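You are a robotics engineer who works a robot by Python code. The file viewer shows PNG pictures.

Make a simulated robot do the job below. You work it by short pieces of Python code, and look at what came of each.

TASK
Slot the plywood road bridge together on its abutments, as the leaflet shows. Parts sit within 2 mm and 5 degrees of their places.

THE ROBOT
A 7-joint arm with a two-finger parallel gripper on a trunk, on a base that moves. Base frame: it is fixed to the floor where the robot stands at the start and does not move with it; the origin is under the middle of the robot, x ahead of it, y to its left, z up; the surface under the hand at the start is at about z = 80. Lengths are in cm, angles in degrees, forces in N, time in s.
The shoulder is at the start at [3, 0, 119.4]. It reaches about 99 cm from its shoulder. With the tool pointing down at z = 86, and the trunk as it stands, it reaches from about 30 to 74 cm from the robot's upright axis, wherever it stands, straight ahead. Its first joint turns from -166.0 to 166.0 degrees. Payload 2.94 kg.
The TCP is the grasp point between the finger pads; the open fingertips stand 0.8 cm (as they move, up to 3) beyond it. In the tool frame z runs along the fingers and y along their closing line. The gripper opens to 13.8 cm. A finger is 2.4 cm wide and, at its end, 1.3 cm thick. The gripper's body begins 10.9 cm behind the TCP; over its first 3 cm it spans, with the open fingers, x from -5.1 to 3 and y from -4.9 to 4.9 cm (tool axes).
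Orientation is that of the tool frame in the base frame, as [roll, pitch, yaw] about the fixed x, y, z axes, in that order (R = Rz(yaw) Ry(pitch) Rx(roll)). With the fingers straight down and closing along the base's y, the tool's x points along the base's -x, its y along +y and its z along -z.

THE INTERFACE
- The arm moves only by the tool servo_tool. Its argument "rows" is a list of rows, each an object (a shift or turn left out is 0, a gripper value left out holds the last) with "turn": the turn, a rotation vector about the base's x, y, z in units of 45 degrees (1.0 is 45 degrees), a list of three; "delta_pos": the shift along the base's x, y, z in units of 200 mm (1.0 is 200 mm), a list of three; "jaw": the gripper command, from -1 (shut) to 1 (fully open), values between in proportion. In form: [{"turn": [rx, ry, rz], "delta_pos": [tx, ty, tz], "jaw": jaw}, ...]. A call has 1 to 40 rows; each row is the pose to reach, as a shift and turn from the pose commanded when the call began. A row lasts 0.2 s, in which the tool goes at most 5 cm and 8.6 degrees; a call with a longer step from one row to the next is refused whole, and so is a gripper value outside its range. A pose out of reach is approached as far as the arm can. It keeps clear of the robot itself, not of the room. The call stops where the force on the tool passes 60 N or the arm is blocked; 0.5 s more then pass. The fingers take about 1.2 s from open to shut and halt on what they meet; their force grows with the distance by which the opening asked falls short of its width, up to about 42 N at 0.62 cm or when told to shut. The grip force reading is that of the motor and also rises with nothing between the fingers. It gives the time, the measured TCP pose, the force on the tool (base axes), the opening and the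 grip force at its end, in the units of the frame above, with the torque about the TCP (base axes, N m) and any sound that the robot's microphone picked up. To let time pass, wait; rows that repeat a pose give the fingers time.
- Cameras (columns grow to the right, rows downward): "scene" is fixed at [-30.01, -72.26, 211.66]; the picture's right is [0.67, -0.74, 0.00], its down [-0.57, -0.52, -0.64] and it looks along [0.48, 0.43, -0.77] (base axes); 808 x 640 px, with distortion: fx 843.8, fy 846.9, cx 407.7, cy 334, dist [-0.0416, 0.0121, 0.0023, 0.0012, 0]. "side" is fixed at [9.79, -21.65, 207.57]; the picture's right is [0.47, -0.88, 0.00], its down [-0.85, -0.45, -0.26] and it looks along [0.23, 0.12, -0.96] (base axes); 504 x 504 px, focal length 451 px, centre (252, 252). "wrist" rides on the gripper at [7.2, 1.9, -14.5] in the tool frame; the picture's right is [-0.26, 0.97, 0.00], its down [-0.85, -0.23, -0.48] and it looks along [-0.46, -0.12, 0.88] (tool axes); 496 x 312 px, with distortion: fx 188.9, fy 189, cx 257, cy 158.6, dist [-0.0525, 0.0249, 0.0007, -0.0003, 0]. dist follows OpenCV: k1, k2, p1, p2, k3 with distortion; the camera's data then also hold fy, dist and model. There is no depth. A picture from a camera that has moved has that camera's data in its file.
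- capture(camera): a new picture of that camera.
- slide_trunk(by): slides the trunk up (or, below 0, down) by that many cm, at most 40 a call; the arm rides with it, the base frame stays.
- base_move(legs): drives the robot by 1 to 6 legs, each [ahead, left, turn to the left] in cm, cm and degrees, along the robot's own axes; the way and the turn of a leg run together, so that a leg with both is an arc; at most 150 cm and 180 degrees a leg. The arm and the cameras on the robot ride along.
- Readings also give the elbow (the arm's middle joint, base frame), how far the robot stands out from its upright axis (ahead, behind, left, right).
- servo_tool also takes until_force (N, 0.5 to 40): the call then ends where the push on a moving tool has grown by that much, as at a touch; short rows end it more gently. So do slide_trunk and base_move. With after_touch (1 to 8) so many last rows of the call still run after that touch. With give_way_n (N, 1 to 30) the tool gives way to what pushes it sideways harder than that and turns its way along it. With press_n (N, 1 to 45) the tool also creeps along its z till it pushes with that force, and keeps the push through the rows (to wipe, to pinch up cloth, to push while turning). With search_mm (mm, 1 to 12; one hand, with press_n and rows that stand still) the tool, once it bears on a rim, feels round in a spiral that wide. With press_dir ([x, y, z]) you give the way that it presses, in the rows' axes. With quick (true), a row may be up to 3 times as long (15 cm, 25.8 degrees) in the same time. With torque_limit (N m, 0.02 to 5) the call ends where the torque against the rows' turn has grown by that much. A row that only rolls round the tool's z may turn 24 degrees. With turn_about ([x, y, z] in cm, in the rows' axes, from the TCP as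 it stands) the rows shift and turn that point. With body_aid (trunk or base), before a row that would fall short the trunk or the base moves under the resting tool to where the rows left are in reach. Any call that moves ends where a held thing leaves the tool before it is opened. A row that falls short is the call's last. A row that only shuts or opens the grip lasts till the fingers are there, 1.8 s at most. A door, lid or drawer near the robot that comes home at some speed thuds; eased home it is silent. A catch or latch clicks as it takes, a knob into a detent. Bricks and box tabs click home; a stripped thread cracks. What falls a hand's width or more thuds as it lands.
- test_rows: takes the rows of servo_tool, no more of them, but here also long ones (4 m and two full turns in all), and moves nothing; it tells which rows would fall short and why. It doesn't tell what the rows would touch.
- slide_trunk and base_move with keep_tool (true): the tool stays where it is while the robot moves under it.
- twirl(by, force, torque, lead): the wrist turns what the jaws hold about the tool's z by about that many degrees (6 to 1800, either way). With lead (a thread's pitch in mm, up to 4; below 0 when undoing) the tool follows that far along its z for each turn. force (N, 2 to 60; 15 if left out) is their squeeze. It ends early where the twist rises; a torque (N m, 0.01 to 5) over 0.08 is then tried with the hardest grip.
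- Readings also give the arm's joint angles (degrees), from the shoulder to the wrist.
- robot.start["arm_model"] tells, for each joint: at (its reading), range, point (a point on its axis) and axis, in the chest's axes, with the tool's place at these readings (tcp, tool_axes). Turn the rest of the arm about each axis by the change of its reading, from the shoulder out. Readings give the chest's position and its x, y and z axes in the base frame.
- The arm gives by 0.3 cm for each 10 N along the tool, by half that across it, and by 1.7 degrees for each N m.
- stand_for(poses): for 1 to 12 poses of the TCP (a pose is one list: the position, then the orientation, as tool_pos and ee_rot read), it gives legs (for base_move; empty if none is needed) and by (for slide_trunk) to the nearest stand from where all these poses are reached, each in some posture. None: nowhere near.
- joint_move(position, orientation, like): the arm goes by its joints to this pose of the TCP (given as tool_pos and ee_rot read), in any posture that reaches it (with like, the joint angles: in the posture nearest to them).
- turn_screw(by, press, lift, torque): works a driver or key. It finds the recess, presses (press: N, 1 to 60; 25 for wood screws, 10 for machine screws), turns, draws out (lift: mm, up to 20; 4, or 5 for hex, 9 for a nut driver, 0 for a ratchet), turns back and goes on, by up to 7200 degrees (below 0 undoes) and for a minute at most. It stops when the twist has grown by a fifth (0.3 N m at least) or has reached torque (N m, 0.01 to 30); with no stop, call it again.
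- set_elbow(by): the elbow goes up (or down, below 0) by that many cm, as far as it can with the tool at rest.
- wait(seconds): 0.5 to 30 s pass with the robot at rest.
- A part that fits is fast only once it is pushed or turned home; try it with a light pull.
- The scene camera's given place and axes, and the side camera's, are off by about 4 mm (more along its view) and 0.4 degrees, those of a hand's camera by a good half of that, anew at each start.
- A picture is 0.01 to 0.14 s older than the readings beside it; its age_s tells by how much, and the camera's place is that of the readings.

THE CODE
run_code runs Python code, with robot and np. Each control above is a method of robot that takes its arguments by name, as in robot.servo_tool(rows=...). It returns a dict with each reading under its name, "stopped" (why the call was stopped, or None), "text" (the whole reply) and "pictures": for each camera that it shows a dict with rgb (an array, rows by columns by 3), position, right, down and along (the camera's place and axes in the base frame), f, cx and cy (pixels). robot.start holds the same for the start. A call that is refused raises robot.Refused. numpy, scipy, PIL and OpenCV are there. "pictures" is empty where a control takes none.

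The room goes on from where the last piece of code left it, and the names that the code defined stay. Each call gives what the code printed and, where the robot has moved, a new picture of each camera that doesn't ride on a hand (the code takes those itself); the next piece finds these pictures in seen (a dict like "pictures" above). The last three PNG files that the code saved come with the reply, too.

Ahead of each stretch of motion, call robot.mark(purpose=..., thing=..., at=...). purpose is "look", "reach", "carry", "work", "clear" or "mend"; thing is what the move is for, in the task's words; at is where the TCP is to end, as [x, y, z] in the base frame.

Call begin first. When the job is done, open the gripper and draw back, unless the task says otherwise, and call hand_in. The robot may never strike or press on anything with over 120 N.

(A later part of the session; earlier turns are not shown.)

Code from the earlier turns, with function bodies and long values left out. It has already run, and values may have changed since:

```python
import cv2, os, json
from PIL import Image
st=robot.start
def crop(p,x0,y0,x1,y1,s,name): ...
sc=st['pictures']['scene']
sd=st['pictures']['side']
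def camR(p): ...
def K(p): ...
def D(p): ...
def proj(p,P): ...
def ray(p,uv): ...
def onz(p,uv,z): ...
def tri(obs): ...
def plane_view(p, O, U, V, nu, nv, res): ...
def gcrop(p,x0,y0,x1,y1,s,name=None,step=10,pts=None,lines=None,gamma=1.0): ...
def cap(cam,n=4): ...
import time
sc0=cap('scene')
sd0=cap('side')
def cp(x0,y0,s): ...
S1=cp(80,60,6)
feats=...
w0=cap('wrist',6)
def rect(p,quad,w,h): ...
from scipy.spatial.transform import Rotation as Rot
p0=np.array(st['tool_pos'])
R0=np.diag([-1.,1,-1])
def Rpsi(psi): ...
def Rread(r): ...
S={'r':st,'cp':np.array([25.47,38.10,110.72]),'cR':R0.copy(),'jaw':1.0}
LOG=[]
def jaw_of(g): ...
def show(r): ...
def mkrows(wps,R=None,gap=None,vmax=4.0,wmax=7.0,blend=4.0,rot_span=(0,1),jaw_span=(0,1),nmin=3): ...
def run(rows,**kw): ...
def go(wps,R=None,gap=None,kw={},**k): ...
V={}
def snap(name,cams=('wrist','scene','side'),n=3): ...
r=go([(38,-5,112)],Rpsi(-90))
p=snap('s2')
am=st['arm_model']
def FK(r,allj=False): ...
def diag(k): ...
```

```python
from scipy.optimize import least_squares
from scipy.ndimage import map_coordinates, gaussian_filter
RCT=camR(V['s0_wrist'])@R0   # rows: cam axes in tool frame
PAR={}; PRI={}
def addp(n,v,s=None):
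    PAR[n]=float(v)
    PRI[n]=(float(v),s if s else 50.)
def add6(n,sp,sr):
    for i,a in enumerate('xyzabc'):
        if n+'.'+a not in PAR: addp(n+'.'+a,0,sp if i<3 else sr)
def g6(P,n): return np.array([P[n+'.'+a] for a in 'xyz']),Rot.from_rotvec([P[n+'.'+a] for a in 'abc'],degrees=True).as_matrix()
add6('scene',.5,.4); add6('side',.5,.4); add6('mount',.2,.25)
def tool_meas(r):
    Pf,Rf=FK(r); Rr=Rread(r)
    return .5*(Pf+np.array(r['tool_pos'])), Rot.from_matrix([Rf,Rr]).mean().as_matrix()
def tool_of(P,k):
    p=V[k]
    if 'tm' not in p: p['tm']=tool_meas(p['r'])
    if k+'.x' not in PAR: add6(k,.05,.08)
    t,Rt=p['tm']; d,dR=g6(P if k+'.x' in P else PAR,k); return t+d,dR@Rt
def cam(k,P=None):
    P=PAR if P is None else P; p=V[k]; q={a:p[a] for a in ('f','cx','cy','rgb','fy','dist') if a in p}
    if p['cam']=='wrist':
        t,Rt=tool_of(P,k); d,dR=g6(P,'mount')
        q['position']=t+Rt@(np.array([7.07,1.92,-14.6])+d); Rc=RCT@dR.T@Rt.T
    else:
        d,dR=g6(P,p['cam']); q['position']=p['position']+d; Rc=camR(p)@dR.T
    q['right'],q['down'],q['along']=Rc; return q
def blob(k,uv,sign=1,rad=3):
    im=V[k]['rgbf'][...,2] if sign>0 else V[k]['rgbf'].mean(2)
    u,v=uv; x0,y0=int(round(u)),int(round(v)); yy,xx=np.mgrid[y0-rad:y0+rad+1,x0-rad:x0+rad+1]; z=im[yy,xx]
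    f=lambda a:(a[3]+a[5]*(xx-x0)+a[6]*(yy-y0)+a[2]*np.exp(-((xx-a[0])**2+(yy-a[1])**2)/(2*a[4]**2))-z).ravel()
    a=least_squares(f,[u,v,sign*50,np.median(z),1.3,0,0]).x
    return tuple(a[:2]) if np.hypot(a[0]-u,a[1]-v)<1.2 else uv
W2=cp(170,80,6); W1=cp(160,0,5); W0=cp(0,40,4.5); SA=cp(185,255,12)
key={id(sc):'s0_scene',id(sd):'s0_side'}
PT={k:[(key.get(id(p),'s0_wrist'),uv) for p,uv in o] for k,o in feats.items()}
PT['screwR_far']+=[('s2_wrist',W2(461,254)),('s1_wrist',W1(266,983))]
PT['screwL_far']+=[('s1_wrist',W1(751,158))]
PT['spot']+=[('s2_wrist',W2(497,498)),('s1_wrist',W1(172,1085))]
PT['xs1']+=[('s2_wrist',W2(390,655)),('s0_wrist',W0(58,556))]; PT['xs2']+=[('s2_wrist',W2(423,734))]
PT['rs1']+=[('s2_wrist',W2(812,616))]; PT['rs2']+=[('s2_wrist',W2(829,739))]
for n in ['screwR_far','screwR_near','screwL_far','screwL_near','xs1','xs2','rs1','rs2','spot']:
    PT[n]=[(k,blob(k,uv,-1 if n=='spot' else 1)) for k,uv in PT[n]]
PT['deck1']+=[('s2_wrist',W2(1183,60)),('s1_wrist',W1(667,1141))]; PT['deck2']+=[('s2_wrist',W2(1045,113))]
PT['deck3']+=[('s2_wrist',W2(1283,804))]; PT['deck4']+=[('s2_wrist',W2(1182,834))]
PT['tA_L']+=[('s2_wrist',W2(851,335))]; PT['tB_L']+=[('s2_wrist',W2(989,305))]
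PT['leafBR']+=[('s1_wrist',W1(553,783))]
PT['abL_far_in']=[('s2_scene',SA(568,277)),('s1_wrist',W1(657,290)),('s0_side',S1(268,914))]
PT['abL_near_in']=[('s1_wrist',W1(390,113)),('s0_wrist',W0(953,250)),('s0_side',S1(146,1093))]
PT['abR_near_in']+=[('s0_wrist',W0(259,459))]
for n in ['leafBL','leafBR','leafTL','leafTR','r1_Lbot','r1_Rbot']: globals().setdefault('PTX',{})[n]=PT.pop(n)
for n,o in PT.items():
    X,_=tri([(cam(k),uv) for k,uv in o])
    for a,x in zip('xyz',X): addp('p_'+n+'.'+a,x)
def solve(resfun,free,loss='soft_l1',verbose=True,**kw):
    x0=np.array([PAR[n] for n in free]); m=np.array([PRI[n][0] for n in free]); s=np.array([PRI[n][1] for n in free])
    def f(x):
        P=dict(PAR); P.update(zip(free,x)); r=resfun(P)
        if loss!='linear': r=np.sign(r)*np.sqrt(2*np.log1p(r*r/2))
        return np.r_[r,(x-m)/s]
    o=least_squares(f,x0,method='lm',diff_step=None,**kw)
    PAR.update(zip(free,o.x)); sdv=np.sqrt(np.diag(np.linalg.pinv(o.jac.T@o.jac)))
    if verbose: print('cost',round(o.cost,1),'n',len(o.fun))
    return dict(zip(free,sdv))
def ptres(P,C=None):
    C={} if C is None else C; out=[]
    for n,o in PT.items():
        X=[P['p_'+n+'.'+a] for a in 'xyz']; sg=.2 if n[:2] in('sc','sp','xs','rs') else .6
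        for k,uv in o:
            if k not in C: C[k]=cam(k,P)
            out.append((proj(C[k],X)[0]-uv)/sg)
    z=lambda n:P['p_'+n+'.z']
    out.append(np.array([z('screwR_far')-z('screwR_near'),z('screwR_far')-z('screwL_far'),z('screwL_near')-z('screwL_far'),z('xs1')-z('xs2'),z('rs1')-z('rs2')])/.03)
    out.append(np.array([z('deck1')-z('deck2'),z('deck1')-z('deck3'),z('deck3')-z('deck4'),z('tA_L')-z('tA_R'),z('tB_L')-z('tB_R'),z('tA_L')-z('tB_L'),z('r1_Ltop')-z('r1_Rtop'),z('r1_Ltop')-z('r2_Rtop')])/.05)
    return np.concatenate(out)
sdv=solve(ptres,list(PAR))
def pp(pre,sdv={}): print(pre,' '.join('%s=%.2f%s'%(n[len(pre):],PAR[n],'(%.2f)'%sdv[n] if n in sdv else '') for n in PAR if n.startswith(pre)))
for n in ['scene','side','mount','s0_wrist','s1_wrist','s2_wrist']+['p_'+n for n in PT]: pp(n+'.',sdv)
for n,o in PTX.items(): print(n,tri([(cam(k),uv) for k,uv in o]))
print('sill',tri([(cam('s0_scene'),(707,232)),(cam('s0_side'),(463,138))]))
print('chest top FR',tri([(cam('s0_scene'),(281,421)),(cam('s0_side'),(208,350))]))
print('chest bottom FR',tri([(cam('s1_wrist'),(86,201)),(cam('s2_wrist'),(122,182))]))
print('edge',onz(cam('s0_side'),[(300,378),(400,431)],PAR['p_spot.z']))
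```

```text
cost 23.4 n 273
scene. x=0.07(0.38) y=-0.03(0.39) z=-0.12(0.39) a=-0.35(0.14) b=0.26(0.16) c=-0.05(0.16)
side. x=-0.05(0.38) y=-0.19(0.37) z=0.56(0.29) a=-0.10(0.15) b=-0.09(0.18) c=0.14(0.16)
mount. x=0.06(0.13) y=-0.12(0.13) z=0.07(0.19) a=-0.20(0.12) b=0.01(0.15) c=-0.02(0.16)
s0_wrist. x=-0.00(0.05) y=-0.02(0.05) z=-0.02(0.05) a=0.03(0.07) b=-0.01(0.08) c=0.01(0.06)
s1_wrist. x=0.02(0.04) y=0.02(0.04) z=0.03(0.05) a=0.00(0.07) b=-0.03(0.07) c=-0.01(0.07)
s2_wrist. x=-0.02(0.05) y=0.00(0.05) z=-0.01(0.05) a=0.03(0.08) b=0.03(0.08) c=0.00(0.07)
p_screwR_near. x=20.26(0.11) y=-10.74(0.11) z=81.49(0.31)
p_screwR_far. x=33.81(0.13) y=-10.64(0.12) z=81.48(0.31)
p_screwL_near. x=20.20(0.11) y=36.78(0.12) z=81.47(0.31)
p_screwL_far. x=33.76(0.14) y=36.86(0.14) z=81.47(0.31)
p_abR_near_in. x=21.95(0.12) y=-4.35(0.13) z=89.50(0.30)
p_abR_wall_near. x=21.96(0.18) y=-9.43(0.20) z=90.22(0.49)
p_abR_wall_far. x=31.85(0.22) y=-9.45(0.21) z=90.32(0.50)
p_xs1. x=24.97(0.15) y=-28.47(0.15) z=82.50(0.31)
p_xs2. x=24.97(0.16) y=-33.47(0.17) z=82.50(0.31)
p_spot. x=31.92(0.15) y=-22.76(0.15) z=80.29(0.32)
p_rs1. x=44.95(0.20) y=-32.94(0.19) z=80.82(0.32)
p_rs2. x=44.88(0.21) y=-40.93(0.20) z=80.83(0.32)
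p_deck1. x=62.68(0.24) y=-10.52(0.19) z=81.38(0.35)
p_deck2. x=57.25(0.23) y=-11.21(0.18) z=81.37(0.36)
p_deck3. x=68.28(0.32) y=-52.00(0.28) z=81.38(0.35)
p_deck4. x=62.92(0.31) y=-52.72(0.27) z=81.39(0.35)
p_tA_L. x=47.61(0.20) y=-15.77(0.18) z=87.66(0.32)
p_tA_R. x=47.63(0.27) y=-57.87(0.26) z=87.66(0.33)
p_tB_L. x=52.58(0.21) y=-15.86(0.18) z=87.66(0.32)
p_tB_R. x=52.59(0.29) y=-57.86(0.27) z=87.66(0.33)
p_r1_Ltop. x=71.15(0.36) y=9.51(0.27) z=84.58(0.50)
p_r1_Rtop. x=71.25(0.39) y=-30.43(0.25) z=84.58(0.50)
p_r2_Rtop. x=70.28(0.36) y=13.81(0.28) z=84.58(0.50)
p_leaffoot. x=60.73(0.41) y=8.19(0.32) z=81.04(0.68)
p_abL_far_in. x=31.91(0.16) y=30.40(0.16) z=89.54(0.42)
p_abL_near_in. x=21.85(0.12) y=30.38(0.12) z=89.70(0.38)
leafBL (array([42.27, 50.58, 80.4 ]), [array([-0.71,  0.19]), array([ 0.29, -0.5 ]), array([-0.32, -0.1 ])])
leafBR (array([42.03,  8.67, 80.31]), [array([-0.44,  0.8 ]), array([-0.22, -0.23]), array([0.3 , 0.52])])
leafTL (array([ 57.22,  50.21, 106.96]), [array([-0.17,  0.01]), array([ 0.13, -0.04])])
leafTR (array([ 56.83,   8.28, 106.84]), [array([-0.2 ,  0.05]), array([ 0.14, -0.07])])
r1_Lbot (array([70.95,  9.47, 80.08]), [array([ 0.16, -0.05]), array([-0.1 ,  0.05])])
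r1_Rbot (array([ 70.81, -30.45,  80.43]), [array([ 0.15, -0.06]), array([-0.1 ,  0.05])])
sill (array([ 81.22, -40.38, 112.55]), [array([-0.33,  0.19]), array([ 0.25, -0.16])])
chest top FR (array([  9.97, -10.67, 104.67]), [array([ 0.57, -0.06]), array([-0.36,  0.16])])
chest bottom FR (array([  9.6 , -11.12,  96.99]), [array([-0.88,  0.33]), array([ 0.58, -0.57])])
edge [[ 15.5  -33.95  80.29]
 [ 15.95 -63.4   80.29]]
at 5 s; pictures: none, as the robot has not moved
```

```python
r=go([(47.35,-36.85,111)],Rpsi(-90),gap=3.0)
def trunk(by,**kw):
    z0=S['r']['chest position'][2]
    r=robot.slide_trunk(by=by,**kw); S['r']=r
    if not kw.get('keep_tool'): S['cp']=S['cp']+[0,0,r['chest position'][2]-z0]
    show(r); print('  cmd',S['cp']); return r
r=trunk(-14); print(r['text'])
p=snap('s3'); gcrop(p,0,0,496,312,2.8,'a.png',step=20); diag('s3_wrist')
```

```text
t 7.6 pos [47.27, -36.59, 110.86] rot [180.0, 0.1, 90.2] F [-1.1, -0.5, -0.4] T [0.01, 0.03, 0.03] gap 2.98 0.1 q [17.3, 39.8, -37.1, 74.9, 23.7, 72.9, 35.0] chest [0.02, 0.01, 119.42] stop None
  cmd [ 47.35 -36.85 111.  ]
t 9.8 pos [47.33, -36.87, 96.8] rot [179.9, 0.2, 90.2] F [1.0, 0.4, -0.2] T [0.02, 0.01, 0.01] gap 2.98 0.1 q [16.7, 40.0, -38.1, 74.9, 24.4, 73.0, 34.6] chest [-0.02, -0.07, 105.46] stop None
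  cmd [ 47.35 -36.85  97.04]
clock: 9.8
tool_pos: [47.33, -36.87, 96.8]
ee_rot: [179.9, 0.2, 90.2]
wrist_force: [1.0, 0.4, -0.2]
wrist_torque: [0.02, 0.01, 0.01]
finger_gap: 2.98
finger_force: 0.1
joint angles: [16.7, 40.0, -38.1, 74.9, 24.4, 73.0, 34.6]
elbow: [26.67, -9.28, 131.03]
trunk travel left (down, up): [-27.5, 17.9]
robot x, y, heading: [0.06, -0.08, -0.1]
stands out: [52.2, 28.3, 28.3, 41.9]
chest position: [-0.02, -0.07, 105.46]
chest axes: [[1.0, 0.0, 0.0], [0.0, 1.0, 0.0], [0.0, 0.0, 1.0]]
s3 cam in tool [  7.31   1.94 -14.66] in cmd [  7.35   1.87 -14.4 ]
s3_wrist FK [ 47.36 -36.87  96.97] read [47.33, -36.87, 96.8] cmd [ 47.35 -36.85  97.04] fromcam [ 47.38 -36.8   96.98] | rot err FK [-0.21 -0.06  0.24] read [-0.2 -0.1  0.2] cam [-0.38 -0.15  0.15]
at 10 s; pictures: scene, side, a.png
```

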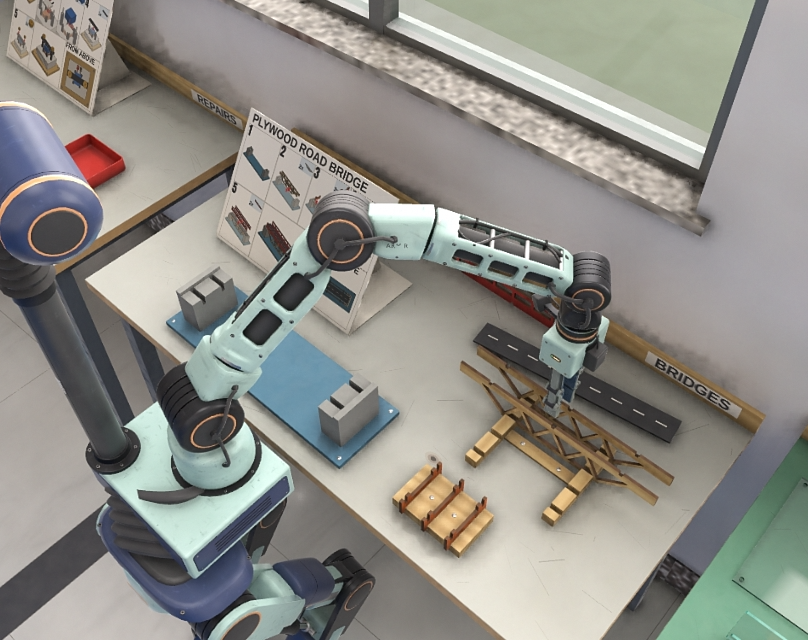

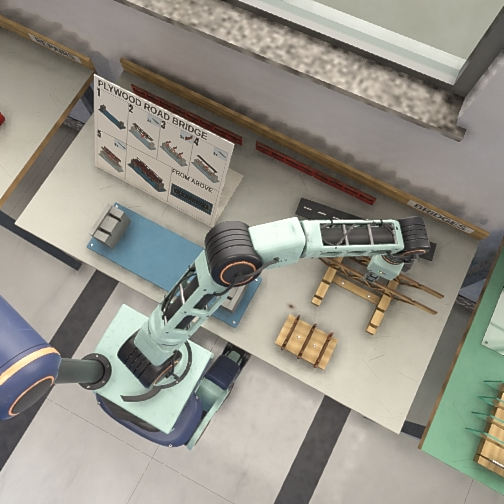

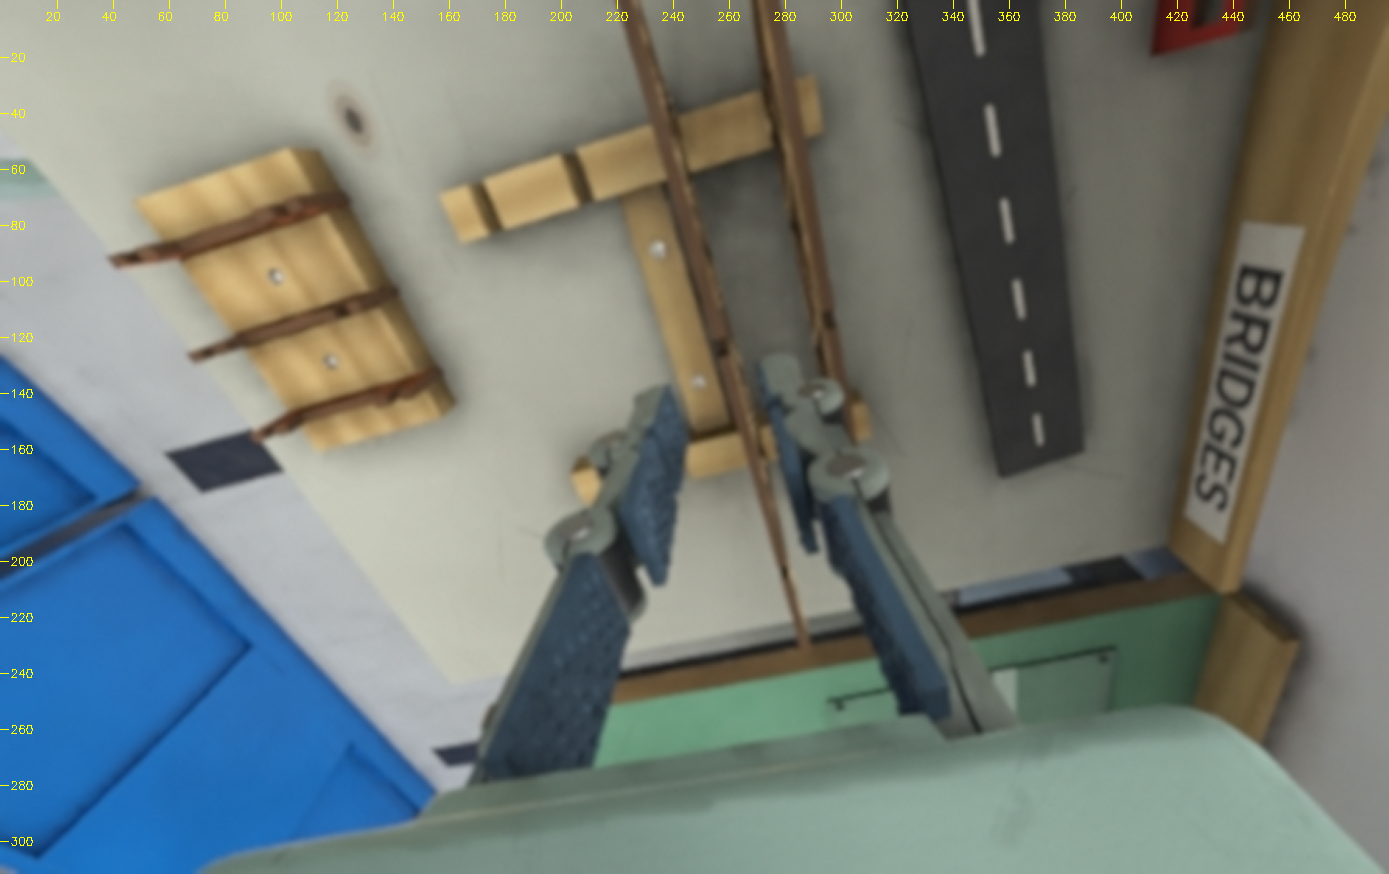

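```python
def tool_meas3(p):
    r=p['r']; Pf,Rf=FK(r); Rr=Rread(r); Rc=camR(p).T@RCT
    Rm=Rot.from_matrix([Rf,Rr,Rc]).mean([.4,.35,.25]).as_matrix()
    Pc=p['position']-Rm@np.array([7.17,1.92,-14.53])
    return .4*Pf+.35*np.array(r['tool_pos'])+.25*Pc,Rm
for k,p in V.items():
    if p['cam']=='wrist': p['tm']=tool_meas3(p)
_snap=snap
def snap(name,cams=('wrist','scene','side'),n=3):
    p=_snap(name,cams,n)
    if p is not None: p['tm']=tool_meas3(p); tool_of(PAR,name+'_wrist')
    return p
def inpoly(pts,poly):
    x=pts[:,0:1]; y=pts[:,1:2]; a=poly; b=np.roll(poly,-1,0)
    with np.errstate(all='ignore'):
        c=((a[:,1]>y)!=(b[:,1]>y))&(x<(b[:,0]-a[:,0])*(y-a[:,1])/(b[:,1]-a[:,1])+a[:,0])
    return c.sum(1)%2==1
def raycast(o,d,prs):
    n=len(d); best=np.full(n,1e9); pid=np.full(n,-1); nrm=np.zeros((n,3))
    for i,pr in enumerate(prs):
        R,t,poly,t0,t1=pr['R'],pr['t'],pr['poly'],pr['t0'],pr['t1']; ol=R.T@(o-t); dl=d@R
        with np.errstate(all='ignore'):
            for tt,sg in((t0,-1),(t1,1)):
                lam=(tt-ol[1])/dl[:,1]; q=ol+dl*lam[:,None]
                h=(lam>0)&(lam<best)&inpoly(q[:,[0,2]],poly)
                best[h]=lam[h]; pid[h]=i; nrm[h]=R[:,1]*sg
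            for a,b in zip(poly,np.roll(poly,-1,0)):
                e=b-a; L=np.linalg.norm(e)
                if L<1e-6: continue
                e=e/L; nn=np.array([e[1],-e[0]])
                lam=((a-ol[[0,2]])@nn)/(dl[:,[0,2]]@nn); q=ol+dl*lam[:,None]; s=(q[:,[0,2]]-a)@e
                h=(lam>0)&(lam<best)&(s>=0)&(s<=L)&(q[:,1]>=t0)&(q[:,1]<=t1)
                best[h]=lam[h]; pid[h]=i; nrm[h]=R@np.array([nn[0],0,nn[1]])
    return best,pid,nrm
def pose(P,n,k=None):
    t=np.array([P[n+'.'+a] for a in 'xyz'])
    R=(Rot.from_rotvec([P[n+'.a'],P[n+'.b'],0],degrees=True)*Rot.from_euler('z',P[n+'.c'],degrees=True)).as_matrix()
    if n.startswith('H'):   # held: pose in a frame on the tool that equals the base's axes at hand yaw HPSI[n]
        tt,Rt=tool_of(P,k.split('_')[0]+'_wrist'); Q=Rt@Rpsi(HPSI[n]).T; t=tt+Q@t; R=Q@R
    return R,t
HPSI={}
RZ90=Rot.from_euler('z',90,degrees=True).as_matrix()
def rectp(a,b,c,d): return np.array([[a,c],[b,c],[b,d],[a,d]],float)
def notch(c,z,wt,wb,dc,dp,sg=1): return [[c+sg*wt,z],[c+sg*wb,z-sg*dc],[c+sg*wb,z-sg*dp],[c-sg*wb,z-sg*dp],[c-sg*wb,z-sg*dc],[c-sg*wt,z]]
def prisms(P,n,kind,k=None):
    R,t=pose(P,n,k); g=lambda a:P[kind+'.'+a]; out=[]
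    def add(poly,t0,t1,R=R): out.append(dict(R=R,t=t,poly=np.array(poly,float),t0=min(t0,t1),t1=max(t0,t1),obj=n,kind=kind))
    if kind=='base':   # z=0 at the shelf top
        add(rectp(-g('pw'),g('pw'),-g('ah')-g('pt'),-g('ah')),-g('pl'),g('pl'))
        pr=[[-g('aw'),-g('ah')],[g('aw'),-g('ah')],[g('aw'),0]]+notch(g('sc'),0,g('sw'),g('sb'),.4,g('sd'))+notch(-g('sc'),0,g('sw'),g('sb'),.4,g('sd'))+[[-g('aw'),0]]
        for s in(1,-1):
            add(pr,s*g('ai'),s*g('awl')); add(rectp(-g('aw'),g('aw'),-g('ah'),g('wh')),s*g('awl'),s*g('ao'))
    if kind=='truss':  # z=0 top
        pr=[[-g('l'),-g('h')],[g('l'),-g('h')],[g('l'),0]]
        for c in(g('ns'),0,-g('ns')): pr+=notch(c,0,g('nw'),g('nb'),.25,g('nd'))
        add(pr+[[-g('l'),0]],-g('t')/2,g('t')/2,R@RZ90)
    if kind=='deck':   # z=0 top
        add(rectp(-g('w'),g('w'),-g('t'),0),-g('l'),g('l'))
    if kind=='rail':   # z=0 top
        pr=[[g('l'),-g('h')],[g('l'),0],[-g('l'),0],[-g('l'),-g('h')]]
        for c in(-P['truss.ns'],0,P['truss.ns']): pr+=notch(c,-g('h'),g('nw'),g('nb'),.25,g('nd'),-1)
        add(pr,-g('t')/2,g('t')/2,R@RZ90)
    if kind=='beam':   # z=0 top of the middle part
        h=[[g('l'),-g('h')],[g('l'),g('ho')],[g('fo'),g('ho')],[g('fo'),g('hf')],[g('fi'),g('hf')],[g('fi'),g('hi')],[g('pi'),g('hi')],[g('pi'),0]]
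        add(h+[[-a,b] for a,b in h[::-1]],-g('t')/2,g('t')/2)
    return out
def edges_of(prs):
    A=[];B=[];I=[]
    for i,pr in enumerate(prs):
        p=pr['poly']; f=lambda tt:np.c_[p[:,0],np.full(len(p),tt),p[:,1]]@pr['R'].T+pr['t']
        a,b=f(pr['t0']),f(pr['t1']); A+=[a,b,a]; B+=[np.roll(a,-1,0),np.roll(b,-1,0),b]; I+=[i]*(3*len(p))
    return np.vstack(A),np.vstack(B),np.array(I)
SCN={}; MASK={}; OBS={}
def scene(P,k): return [pr for n,kind in SCN[k] for pr in prisms(P,n,kind,k)]
def samples(k):
    c=cam(k); prs=scene(PAR,k); A,B,I=edges_of(prs); H,Wd=c['rgb'].shape[:2]; o=c['position']
    L=np.linalg.norm(B-A,axis=1); dist=np.minimum(np.linalg.norm((A+B)/2-o,axis=1),np.linalg.norm(A-o,axis=1))
    ns=np.maximum(1,(L/dist*c['f']/1.5).astype(int))
    ei=np.repeat(np.arange(len(A)),ns); tt=np.concatenate([(np.arange(n)+.5)/n for n in ns])
    X=A[ei]+(B-A)[ei]*tt[:,None]
    dd=X-o; ok=(dd@c['along'])/np.linalg.norm(dd,axis=1)>.5
    uv=proj(c,X); ok&=(uv[:,0]>3)&(uv[:,0]<Wd-4)&(uv[:,1]>3)&(uv[:,1]<H-4)&(L[ei]>1e-3)
    ei,tt,X,uv=ei[ok],tt[ok],X[ok],uv[ok]
    dd=X-o; r=np.linalg.norm(dd,axis=1); dep,_,_=raycast(o,dd/r[:,None],prs); ok=dep>r-.02
    ei,tt,X,uv,r=ei[ok],tt[ok],X[ok],uv[ok],r[ok]
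    tg=proj(c,X+(B-A)[ei]/L[ei,None]*.01)-uv; tg/=np.linalg.norm(tg,axis=1)[:,None]+1e-12; nr=np.c_[-tg[:,1],tg[:,0]]
    return c,prs,I,ei,tt,X,uv,tg,nr,r
def detect(k,rng=2.0,thr=6):
    c,prs,I,ei,tt,X,uv,tg,nr,r=samples(k); o=c['position']; wr=V[k]['cam']=='wrist'
    names=[pr['obj'] for pr in prs]+['']; oid=np.array([names.index(n) for n in names]); me=oid[I[ei]]
    thin=np.array([pr['kind']!='base' for pr in prs])[I[ei]]
    iso=3.0 if wr else 2.0
    hit=lambda d,e=0:raycast(o,ray(c,uv+nr*d+tg*e),prs)
    same=lambda h1,h2:(oid[h1[1]]==oid[h2[1]])&(np.abs(np.abs((h1[2]*h2[2]).sum(1))-(h1[1]>=0))<.25)
    hp,hm=hit(.15),hit(-.15)
    inp,inm=oid[hp[1]]==me,oid[hm[1]]==me; sil=inp!=inm
    ok=~same(hp,hm)&(sil|~thin)
    for h0,sg,ins in((hp,1,inp),(hm,-1,inm)):
        for d,e in((iso,0),(iso/2,0),(1,iso/2),(1,-iso/2)):
            h=hit(sg*d,e); so=oid[h[1]]==oid[h0[1]]
            ok&=np.where(thin&ins,so,same(h,h0))
    out=np.where(sil,np.where(inm,1.,-1.),0.)
    if k in MASK: ok&=MASK[k][np.round(uv[:,1]).astype(int),np.round(uv[:,0]).astype(int)]==0
    im=V[k]['rgbf']; s=np.arange(-rng-.5,rng+.51,.1); prof=0
    for e in(-.7,0,.7):
        q=uv[:,None,:]+nr[:,None,:]*s[None,:,None]+tg[:,None,:]*e
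        prof=prof+np.stack([map_coordinates(im[...,ch],[q[...,1],q[...,0]],order=3,mode='nearest') for ch in range(3)],-1)/3
    gv=prof[:,10:]-prof[:,:-10]; g=np.linalg.norm(gv,axis=2); s2=s[5:-5]
    j=g.argmax(1); ok&=(j>0)&(j<len(s2)-1)&(g.max(1)>thr)
    pol=np.sign(gv[np.arange(len(j)),j].sum(1))
    m=uv+nr*s2[j][:,None]
    cnt=np.bincount(ei[ok],minlength=len(I))[ei[ok]]
    OBS[k]=dict(ei=ei[ok],tt=tt[ok],m=m[ok],nr=nr[ok],pol=pol[ok],out=out[ok],w=1/np.sqrt(1+cnt/4.),obj=np.array(names)[I[ei[ok]]])
for c_ in('wrist','scene','side'): addp('bias.'+c_,0,.2)
def eres1(P,k,C=None):
    o=OBS[k]; c=cam(k,P); A,B,_=edges_of(scene(P,k)); X=A[o['ei']]+(B-A)[o['ei']]*o['tt'][:,None]
    return ((proj(c,X)-o['m'])*o['nr']).sum(1)+P['bias.'+V[k]['cam']]*o['pol']
def eres(P,ks): return np.concatenate([eres1(P,k)/.2*OBS[k]['w'] for k in ks])
def over(k,box=None,s=None,name='a.png',obs=True,gamma=1.0,step=10):
    c,prs,I,ei,tt,X,uv,tg,nr,r=samples(k); H,Wd=c['rgb'].shape[:2]
    x0,y0,x1,y1=box or (0,0,Wd,H); s=s or min(1400/(x1-x0),1200/(y1-y0))
    im=gcrop(c,x0,y0,x1,y1,s,None,step=step if s>3.5 else 20,gamma=gamma)
    f=lambda q:tuple(np.round(((q-[x0,y0]+.5)*s-.5)*16).astype(int))
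    for q,t in zip(uv,tg): cv2.line(im,f(q-t*.3),f(q+t*.3),(0,255,0),1,cv2.LINE_AA,4)
    if obs and k in OBS:
        for q in OBS[k]['m']: cv2.circle(im,f(q),16,(255,0,255),-1,cv2.LINE_AA,4)
    if name: Image.fromarray(im).save(name)
    return im
def mask(k,*polys):
    m=np.zeros(V[k]['rgb'].shape[:2],np.uint8)
    for p in polys: cv2.fillPoly(m,[np.array(p,np.int32)],1)
    MASK[k]=cv2.dilate(m,np.ones((7,7),np.uint8))
def addobj(n,x,y,z,c=0,sab=.01,sp=None):
    for a,v,s in zip('xyzabc',(x,y,z,0,0,c),(sp,sp,sp,sab,sab,None)): addp(n+'.'+a,v,s)
addobj('B',26.97,13.05,89.55,.05)
for a,v in dict(pw=7.8,pl=24.8,pt=.8,ah=8.4,aw=5,sc=2.25,sw=.52,sb=.35,sd=2.0,ai=17.4,awl=21.1,ao=22.45,wh=.7).items(): addp('base.'+a,v,.5)
addobj('TA',47.33,-36.85,87.65); addobj('TB',52.3,-36.85,87.65)
for a,(v,s) in dict(l=(21,.3),h=(2,.3),t=(.6,.1),ns=(13.4,.4),nw=(.5,.1),nb=(.35,.05),nd=(.6,.3)).items(): addp('truss.'+a,v,s)
addobj('DK',62.8,-31.6,81.2,7.7)
for a,(v,s) in dict(l=(20.95,.3),w=(2.7,.3),t=(.7,.3)).items(): addp('deck.'+a,v,s)
addobj('R1',71.0,-10.5,84.5,0); addobj('R2',70.2,33.7,84.5,0)
for a,(v,s) in dict(l=(20,.3),h=(4.2,.4),t=(.6,.1),nw=(.5,.1),nb=(.35,.05),nd=(.6,.3)).items(): addp('rail.'+a,v,s)
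body=[(70,312),(150,283),(330,255),(425,252),(496,300),(496,312)]
fo=[[(178,160),(192,180),(176,212),(150,250),(160,285),(120,298),(110,256),(90,240),(135,190)],[(335,118),(355,117),(395,130),(396,145),(440,152),(460,168),(448,215),(428,258),(370,258),(372,225),(385,195),(336,148)]]
ALL=[('B','base'),('TA','truss'),('TB','truss'),('DK','deck'),('R1','rail')]
SCN['s0_wrist']=[('B','base')]; SCN['s1_wrist']=[('B','base')]; SCN['s2_wrist']=ALL; SCN['s3_wrist']=ALL[1:]
for k in('s0_wrist','s1_wrist','s2_wrist'): mask(k,body,*fo)
f3=[[(228,137),(240,136),(246,160),(238,210),(226,225),(212,276),(165,282),(194,190),(210,152)],[(271,126),(285,125),(302,138),(318,170),(365,258),(320,258),(288,198),(272,142)]]
mask('s3_wrist',body,*f3)
SCN['s0_scene']=ALL[1:]; SCN['s3_scene']=[('B','base')]; SCN['s0_side']=ALL
mask('s3_scene',[(160,400),(186,360),(205,335),(300,235),(345,270),(265,360),(250,395),(262,440),(295,480),(200,560)])
for n,uv in dict(spot=(126,42.5),xs1=(98.5,98.5),xs2=(118,128.5),rs1=(235,89),rs2=(249,136)).items(): PT[n].append(('s3_wrist',blob('s3_wrist',uv,-1 if n=='spot' else 1,4)))
PT['screwL_near'].append(('s3_scene',blob('s3_scene',tuple(proj(cam('s3_scene'),[20.2,36.78,81.47])[0]))))
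PT={n:o for n,o in PT.items() if n[:2] in('sc','sp','xs','rs')}
def ptres(P):
    C={}; out=[]
    for n,o in PT.items():
        X=[P['p_'+n+'.'+a] for a in 'xyz']
        for k,uv in o:
            if k not in C: C[k]=cam(k,P)
            out.append((proj(C[k],X)[0]-uv)/(.15 if n=='spot' else .35))
    return np.concatenate(out)
def sel(*pre): return [n for n in PAR if any(n.startswith(p) for p in pre)]
cam('s3_wrist')
ks=list(SCN); t=time.time()
free=sel('scene.','side.','mount.','bias.','s0_','s1_','s2_','s3_','B.','base.','TA.','TB.','truss.','DK.','deck.','R1.','rail.',*['p_'+n+'.' for n in PT])
def flat(P): return np.array([P['B.z']-P['base.ah']-P['base.pt']-P['p_spot.z'],P['DK.z']-P['deck.t']-P['p_spot.z'],P['R1.z']-P['rail.h']-P['p_spot.z']])/.04
for rng in(2.5,1.5):
    for k in ks: detect(k,rng)
    sdv=solve(lambda P:np.r_[eres(P,ks),ptres(P),flat(P)],free,max_nfev=6*len(free)); print(time.time()-t)
for n in['scene','side','mount','bias','s0_wrist','s1_wrist','s2_wrist','s3_wrist','B','base','TA','TB','truss','DK','deck','R1','rail','p_spot']: pp(n+'.',sdv)
for k in ks: e=eres1(PAR,k); print(k,len(e),np.median(np.abs(e)).round(2))
over('s3_wrist',(190,0,450,250),name='a.png'); over('s3_scene',(160,255,410,475),name='b.png'); over('s0_scene',(430,235,690,515),name='c.png');
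```

```text
cost 1257.7 n 5016
14.462908029556274
cost 714.1 n 5307
32.29990339279175
scene. x=-0.50(0.18) y=0.12(0.18) z=-0.37(0.22) a=-0.46(0.05) b=-0.00(0.05) c=0.04(0.09)
side. x=0.24(0.20) y=-0.06(0.18) z=0.77(0.21) a=-0.18(0.07) b=0.08(0.09) c=0.17(0.09)
mount. x=0.19(0.08) y=-0.12(0.08) z=0.06(0.18) a=-0.19(0.06) b=-0.05(0.06) c=0.01(0.10)
bias. wrist=0.11(0.02) scene=0.08(0.02) side=0.03(0.03)
s0_wrist. x=0.01(0.05) y=-0.04(0.05) z=-0.02(0.04) a=0.09(0.06) b=0.06(0.07) c=-0.07(0.05)
s1_wrist. x=0.00(0.04) y=0.05(0.04) z=0.08(0.04) a=0.04(0.06) b=-0.01(0.07) c=0.01(0.05)
s2_wrist. x=-0.02(0.04) y=-0.03(0.04) z=-0.06(0.03) a=-0.05(0.06) b=0.12(0.06) c=0.03(0.05)
s3_wrist. x=0.01(0.05) y=0.01(0.04) z=-0.01(0.04) a=-0.05(0.07) b=-0.02(0.06) c=0.04(0.05)
B. x=26.80(0.07) y=13.06(0.06) z=89.43(0.20) a=-0.00(0.01) b=-0.00(0.01) c=0.09(0.09)
base. pw=7.94(0.01) pl=24.78(0.04) pt=1.12(0.04) ah=7.94(0.02) aw=5.00(0.01) sc=2.40(0.01) sw=0.47(0.01) sb=0.27(0.02) sd=1.67(0.05) ai=17.44(0.03) awl=21.14(0.04) ao=22.46(0.04) wh=0.68(0.02)
TA. x=47.34(0.10) y=-36.86(0.10) z=88.05(0.20) a=0.00(0.01) b=0.00(0.01) c=0.18(0.09)
TB. x=52.30(0.10) y=-36.84(0.11) z=88.14(0.20) a=0.00(0.01) b=-0.00(0.01) c=0.09(0.09)
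truss. l=20.96(0.03) h=2.32(0.04) t=0.58(0.01) ns=13.95(0.03) nw=0.63(0.05) nb=0.33(0.03) nd=0.55(0.04)
DK. x=62.59(0.11) y=-31.58(0.12) z=81.53(0.21) a=-0.00(0.01) b=-0.00(0.01) c=7.94(0.10)
deck. l=20.97(0.04) w=2.86(0.02) t=0.10(0.08)
R1. x=71.04(0.13) y=-10.46(0.12) z=84.25(0.22) a=0.00(0.01) b=0.00(0.01) c=0.15(0.10)
rail. l=19.95(0.04) h=3.84(0.08) t=0.66(0.06) nw=0.55(0.07) nb=0.36(0.05) nd=0.13(0.04)
p_spot. x=31.79(0.08) y=-22.79(0.08) z=80.39(0.20)
s0_wrist 528 0.22
s1_wrist 336 0.22
s2_wrist 717 0.15
s3_wrist 608 0.17
s0_scene 1090 0.13
s3_scene 801 0.14
s0_side 1023 0.15
at 10 s; pictures: a.png, b.png, c.png
```

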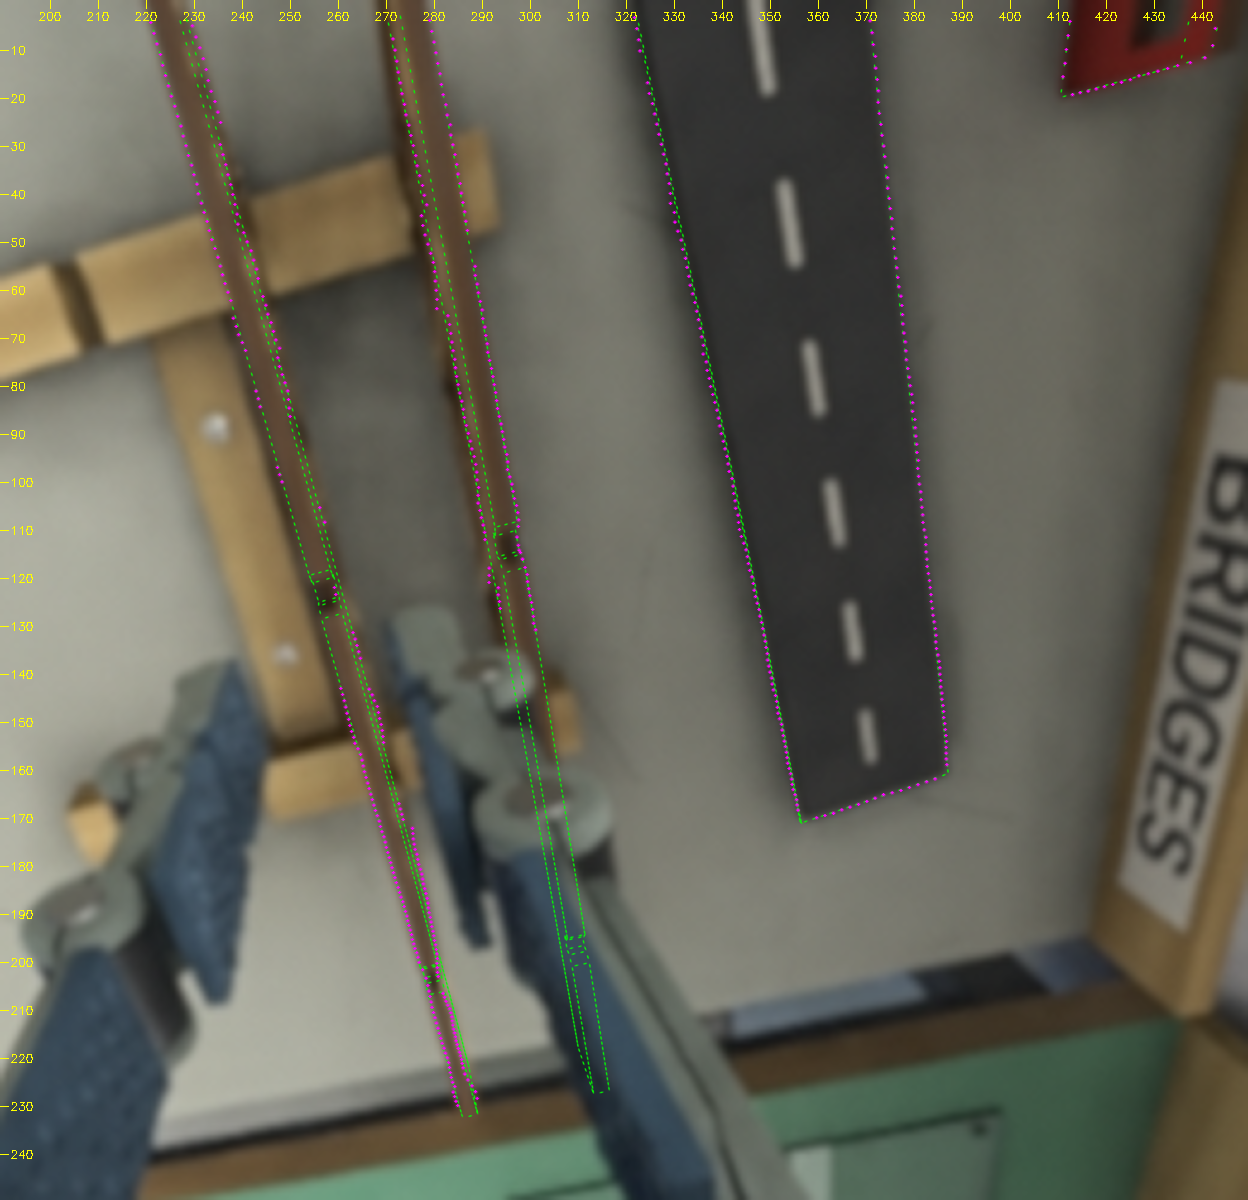

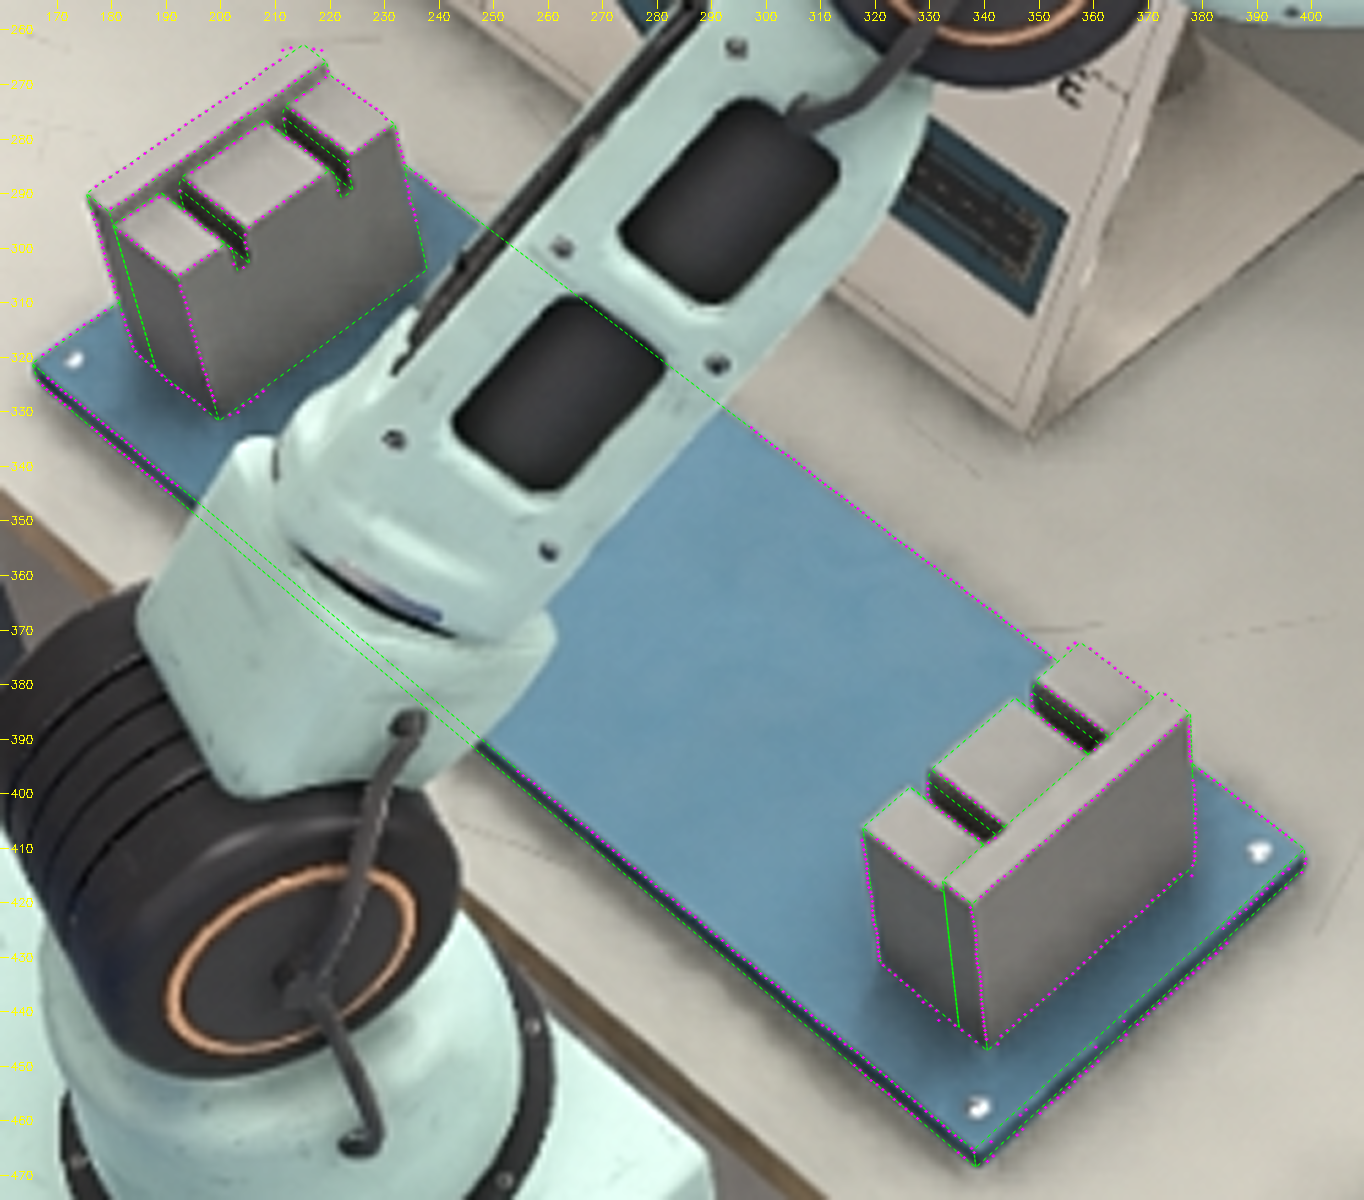

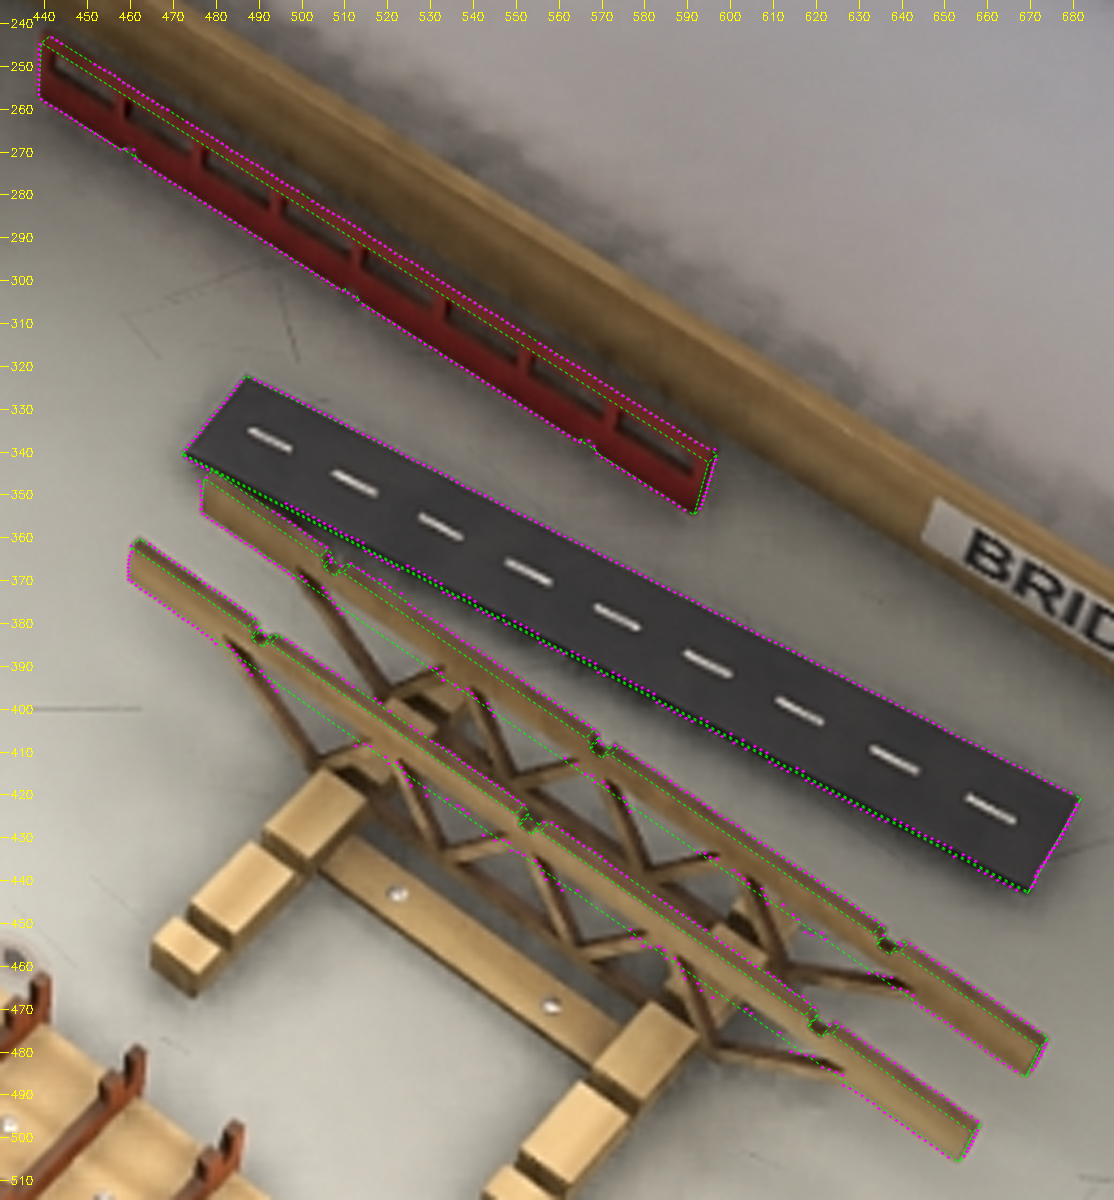

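```python
def gridview(k,O,U,Vv,w,h,res=.03,gamma=1,step=1):
    im=plane_view(cam(k),O,U,Vv,int(w/res),int(h/res),res)
    if gamma!=1: im=(255*(im/255.)**gamma).astype(np.uint8)
    im=im.copy(); iu=np.argmax(np.abs(U)); iv=np.argmax(np.abs(Vv))
    for a in np.arange(0,w,step):
        for b in np.arange(0,h,step): cv2.circle(im,(int(round(a/res)),int(round(b/res))),1,(0,255,255),-1)
        cv2.putText(im,'%g'%round(O[iu]+U[iu]*a,1),(int(a/res)-10,10+10*(int(round(a/step))%2)),0,.33,(255,255,0),1)
    for b in np.arange(0,h,step): cv2.putText(im,'%g'%round(O[iv]+Vv[iv]*b,1),(2,int(b/res)+4),0,.33,(255,255,0),1)
    return im
a=gridview('s0_scene',(47.05,-14.85,90),(0,-1,0),(0,0,-1),44,11,.032)
b=gridview('s0_scene',(70.72,11.55,86),(0,-1,0),(0,0,-1),44,8,.032,gamma=.7)
Image.fromarray(np.vstack([a,b])).save('a.png')
a=gcrop(V['s3_wrist'],210,115,310,215,7,step=5,gamma=.8); b=gcrop(V['s1_wrist'],150,150,200,200,7,step=5,gamma=.8); c=gcrop(V['s1_wrist'],325,110,375,160,7,step=5,gamma=.8)
Image.fromarray(np.hstack([a,np.vstack([b,c])])).save('b.png')
Image.fromarray(np.vstack([gridview('s0_scene',(19,y-.3,86),(1,0,0),(0,0,-1),12,6,.014) for y in(-31,-36)]+[gridview('s2_wrist',(19,-26+.3,86),(1,0,0),(0,0,-1),12,6,.014)])).save('c.png')
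```

```text
at 10 s; pictures: a.png, b.png, c.png
```

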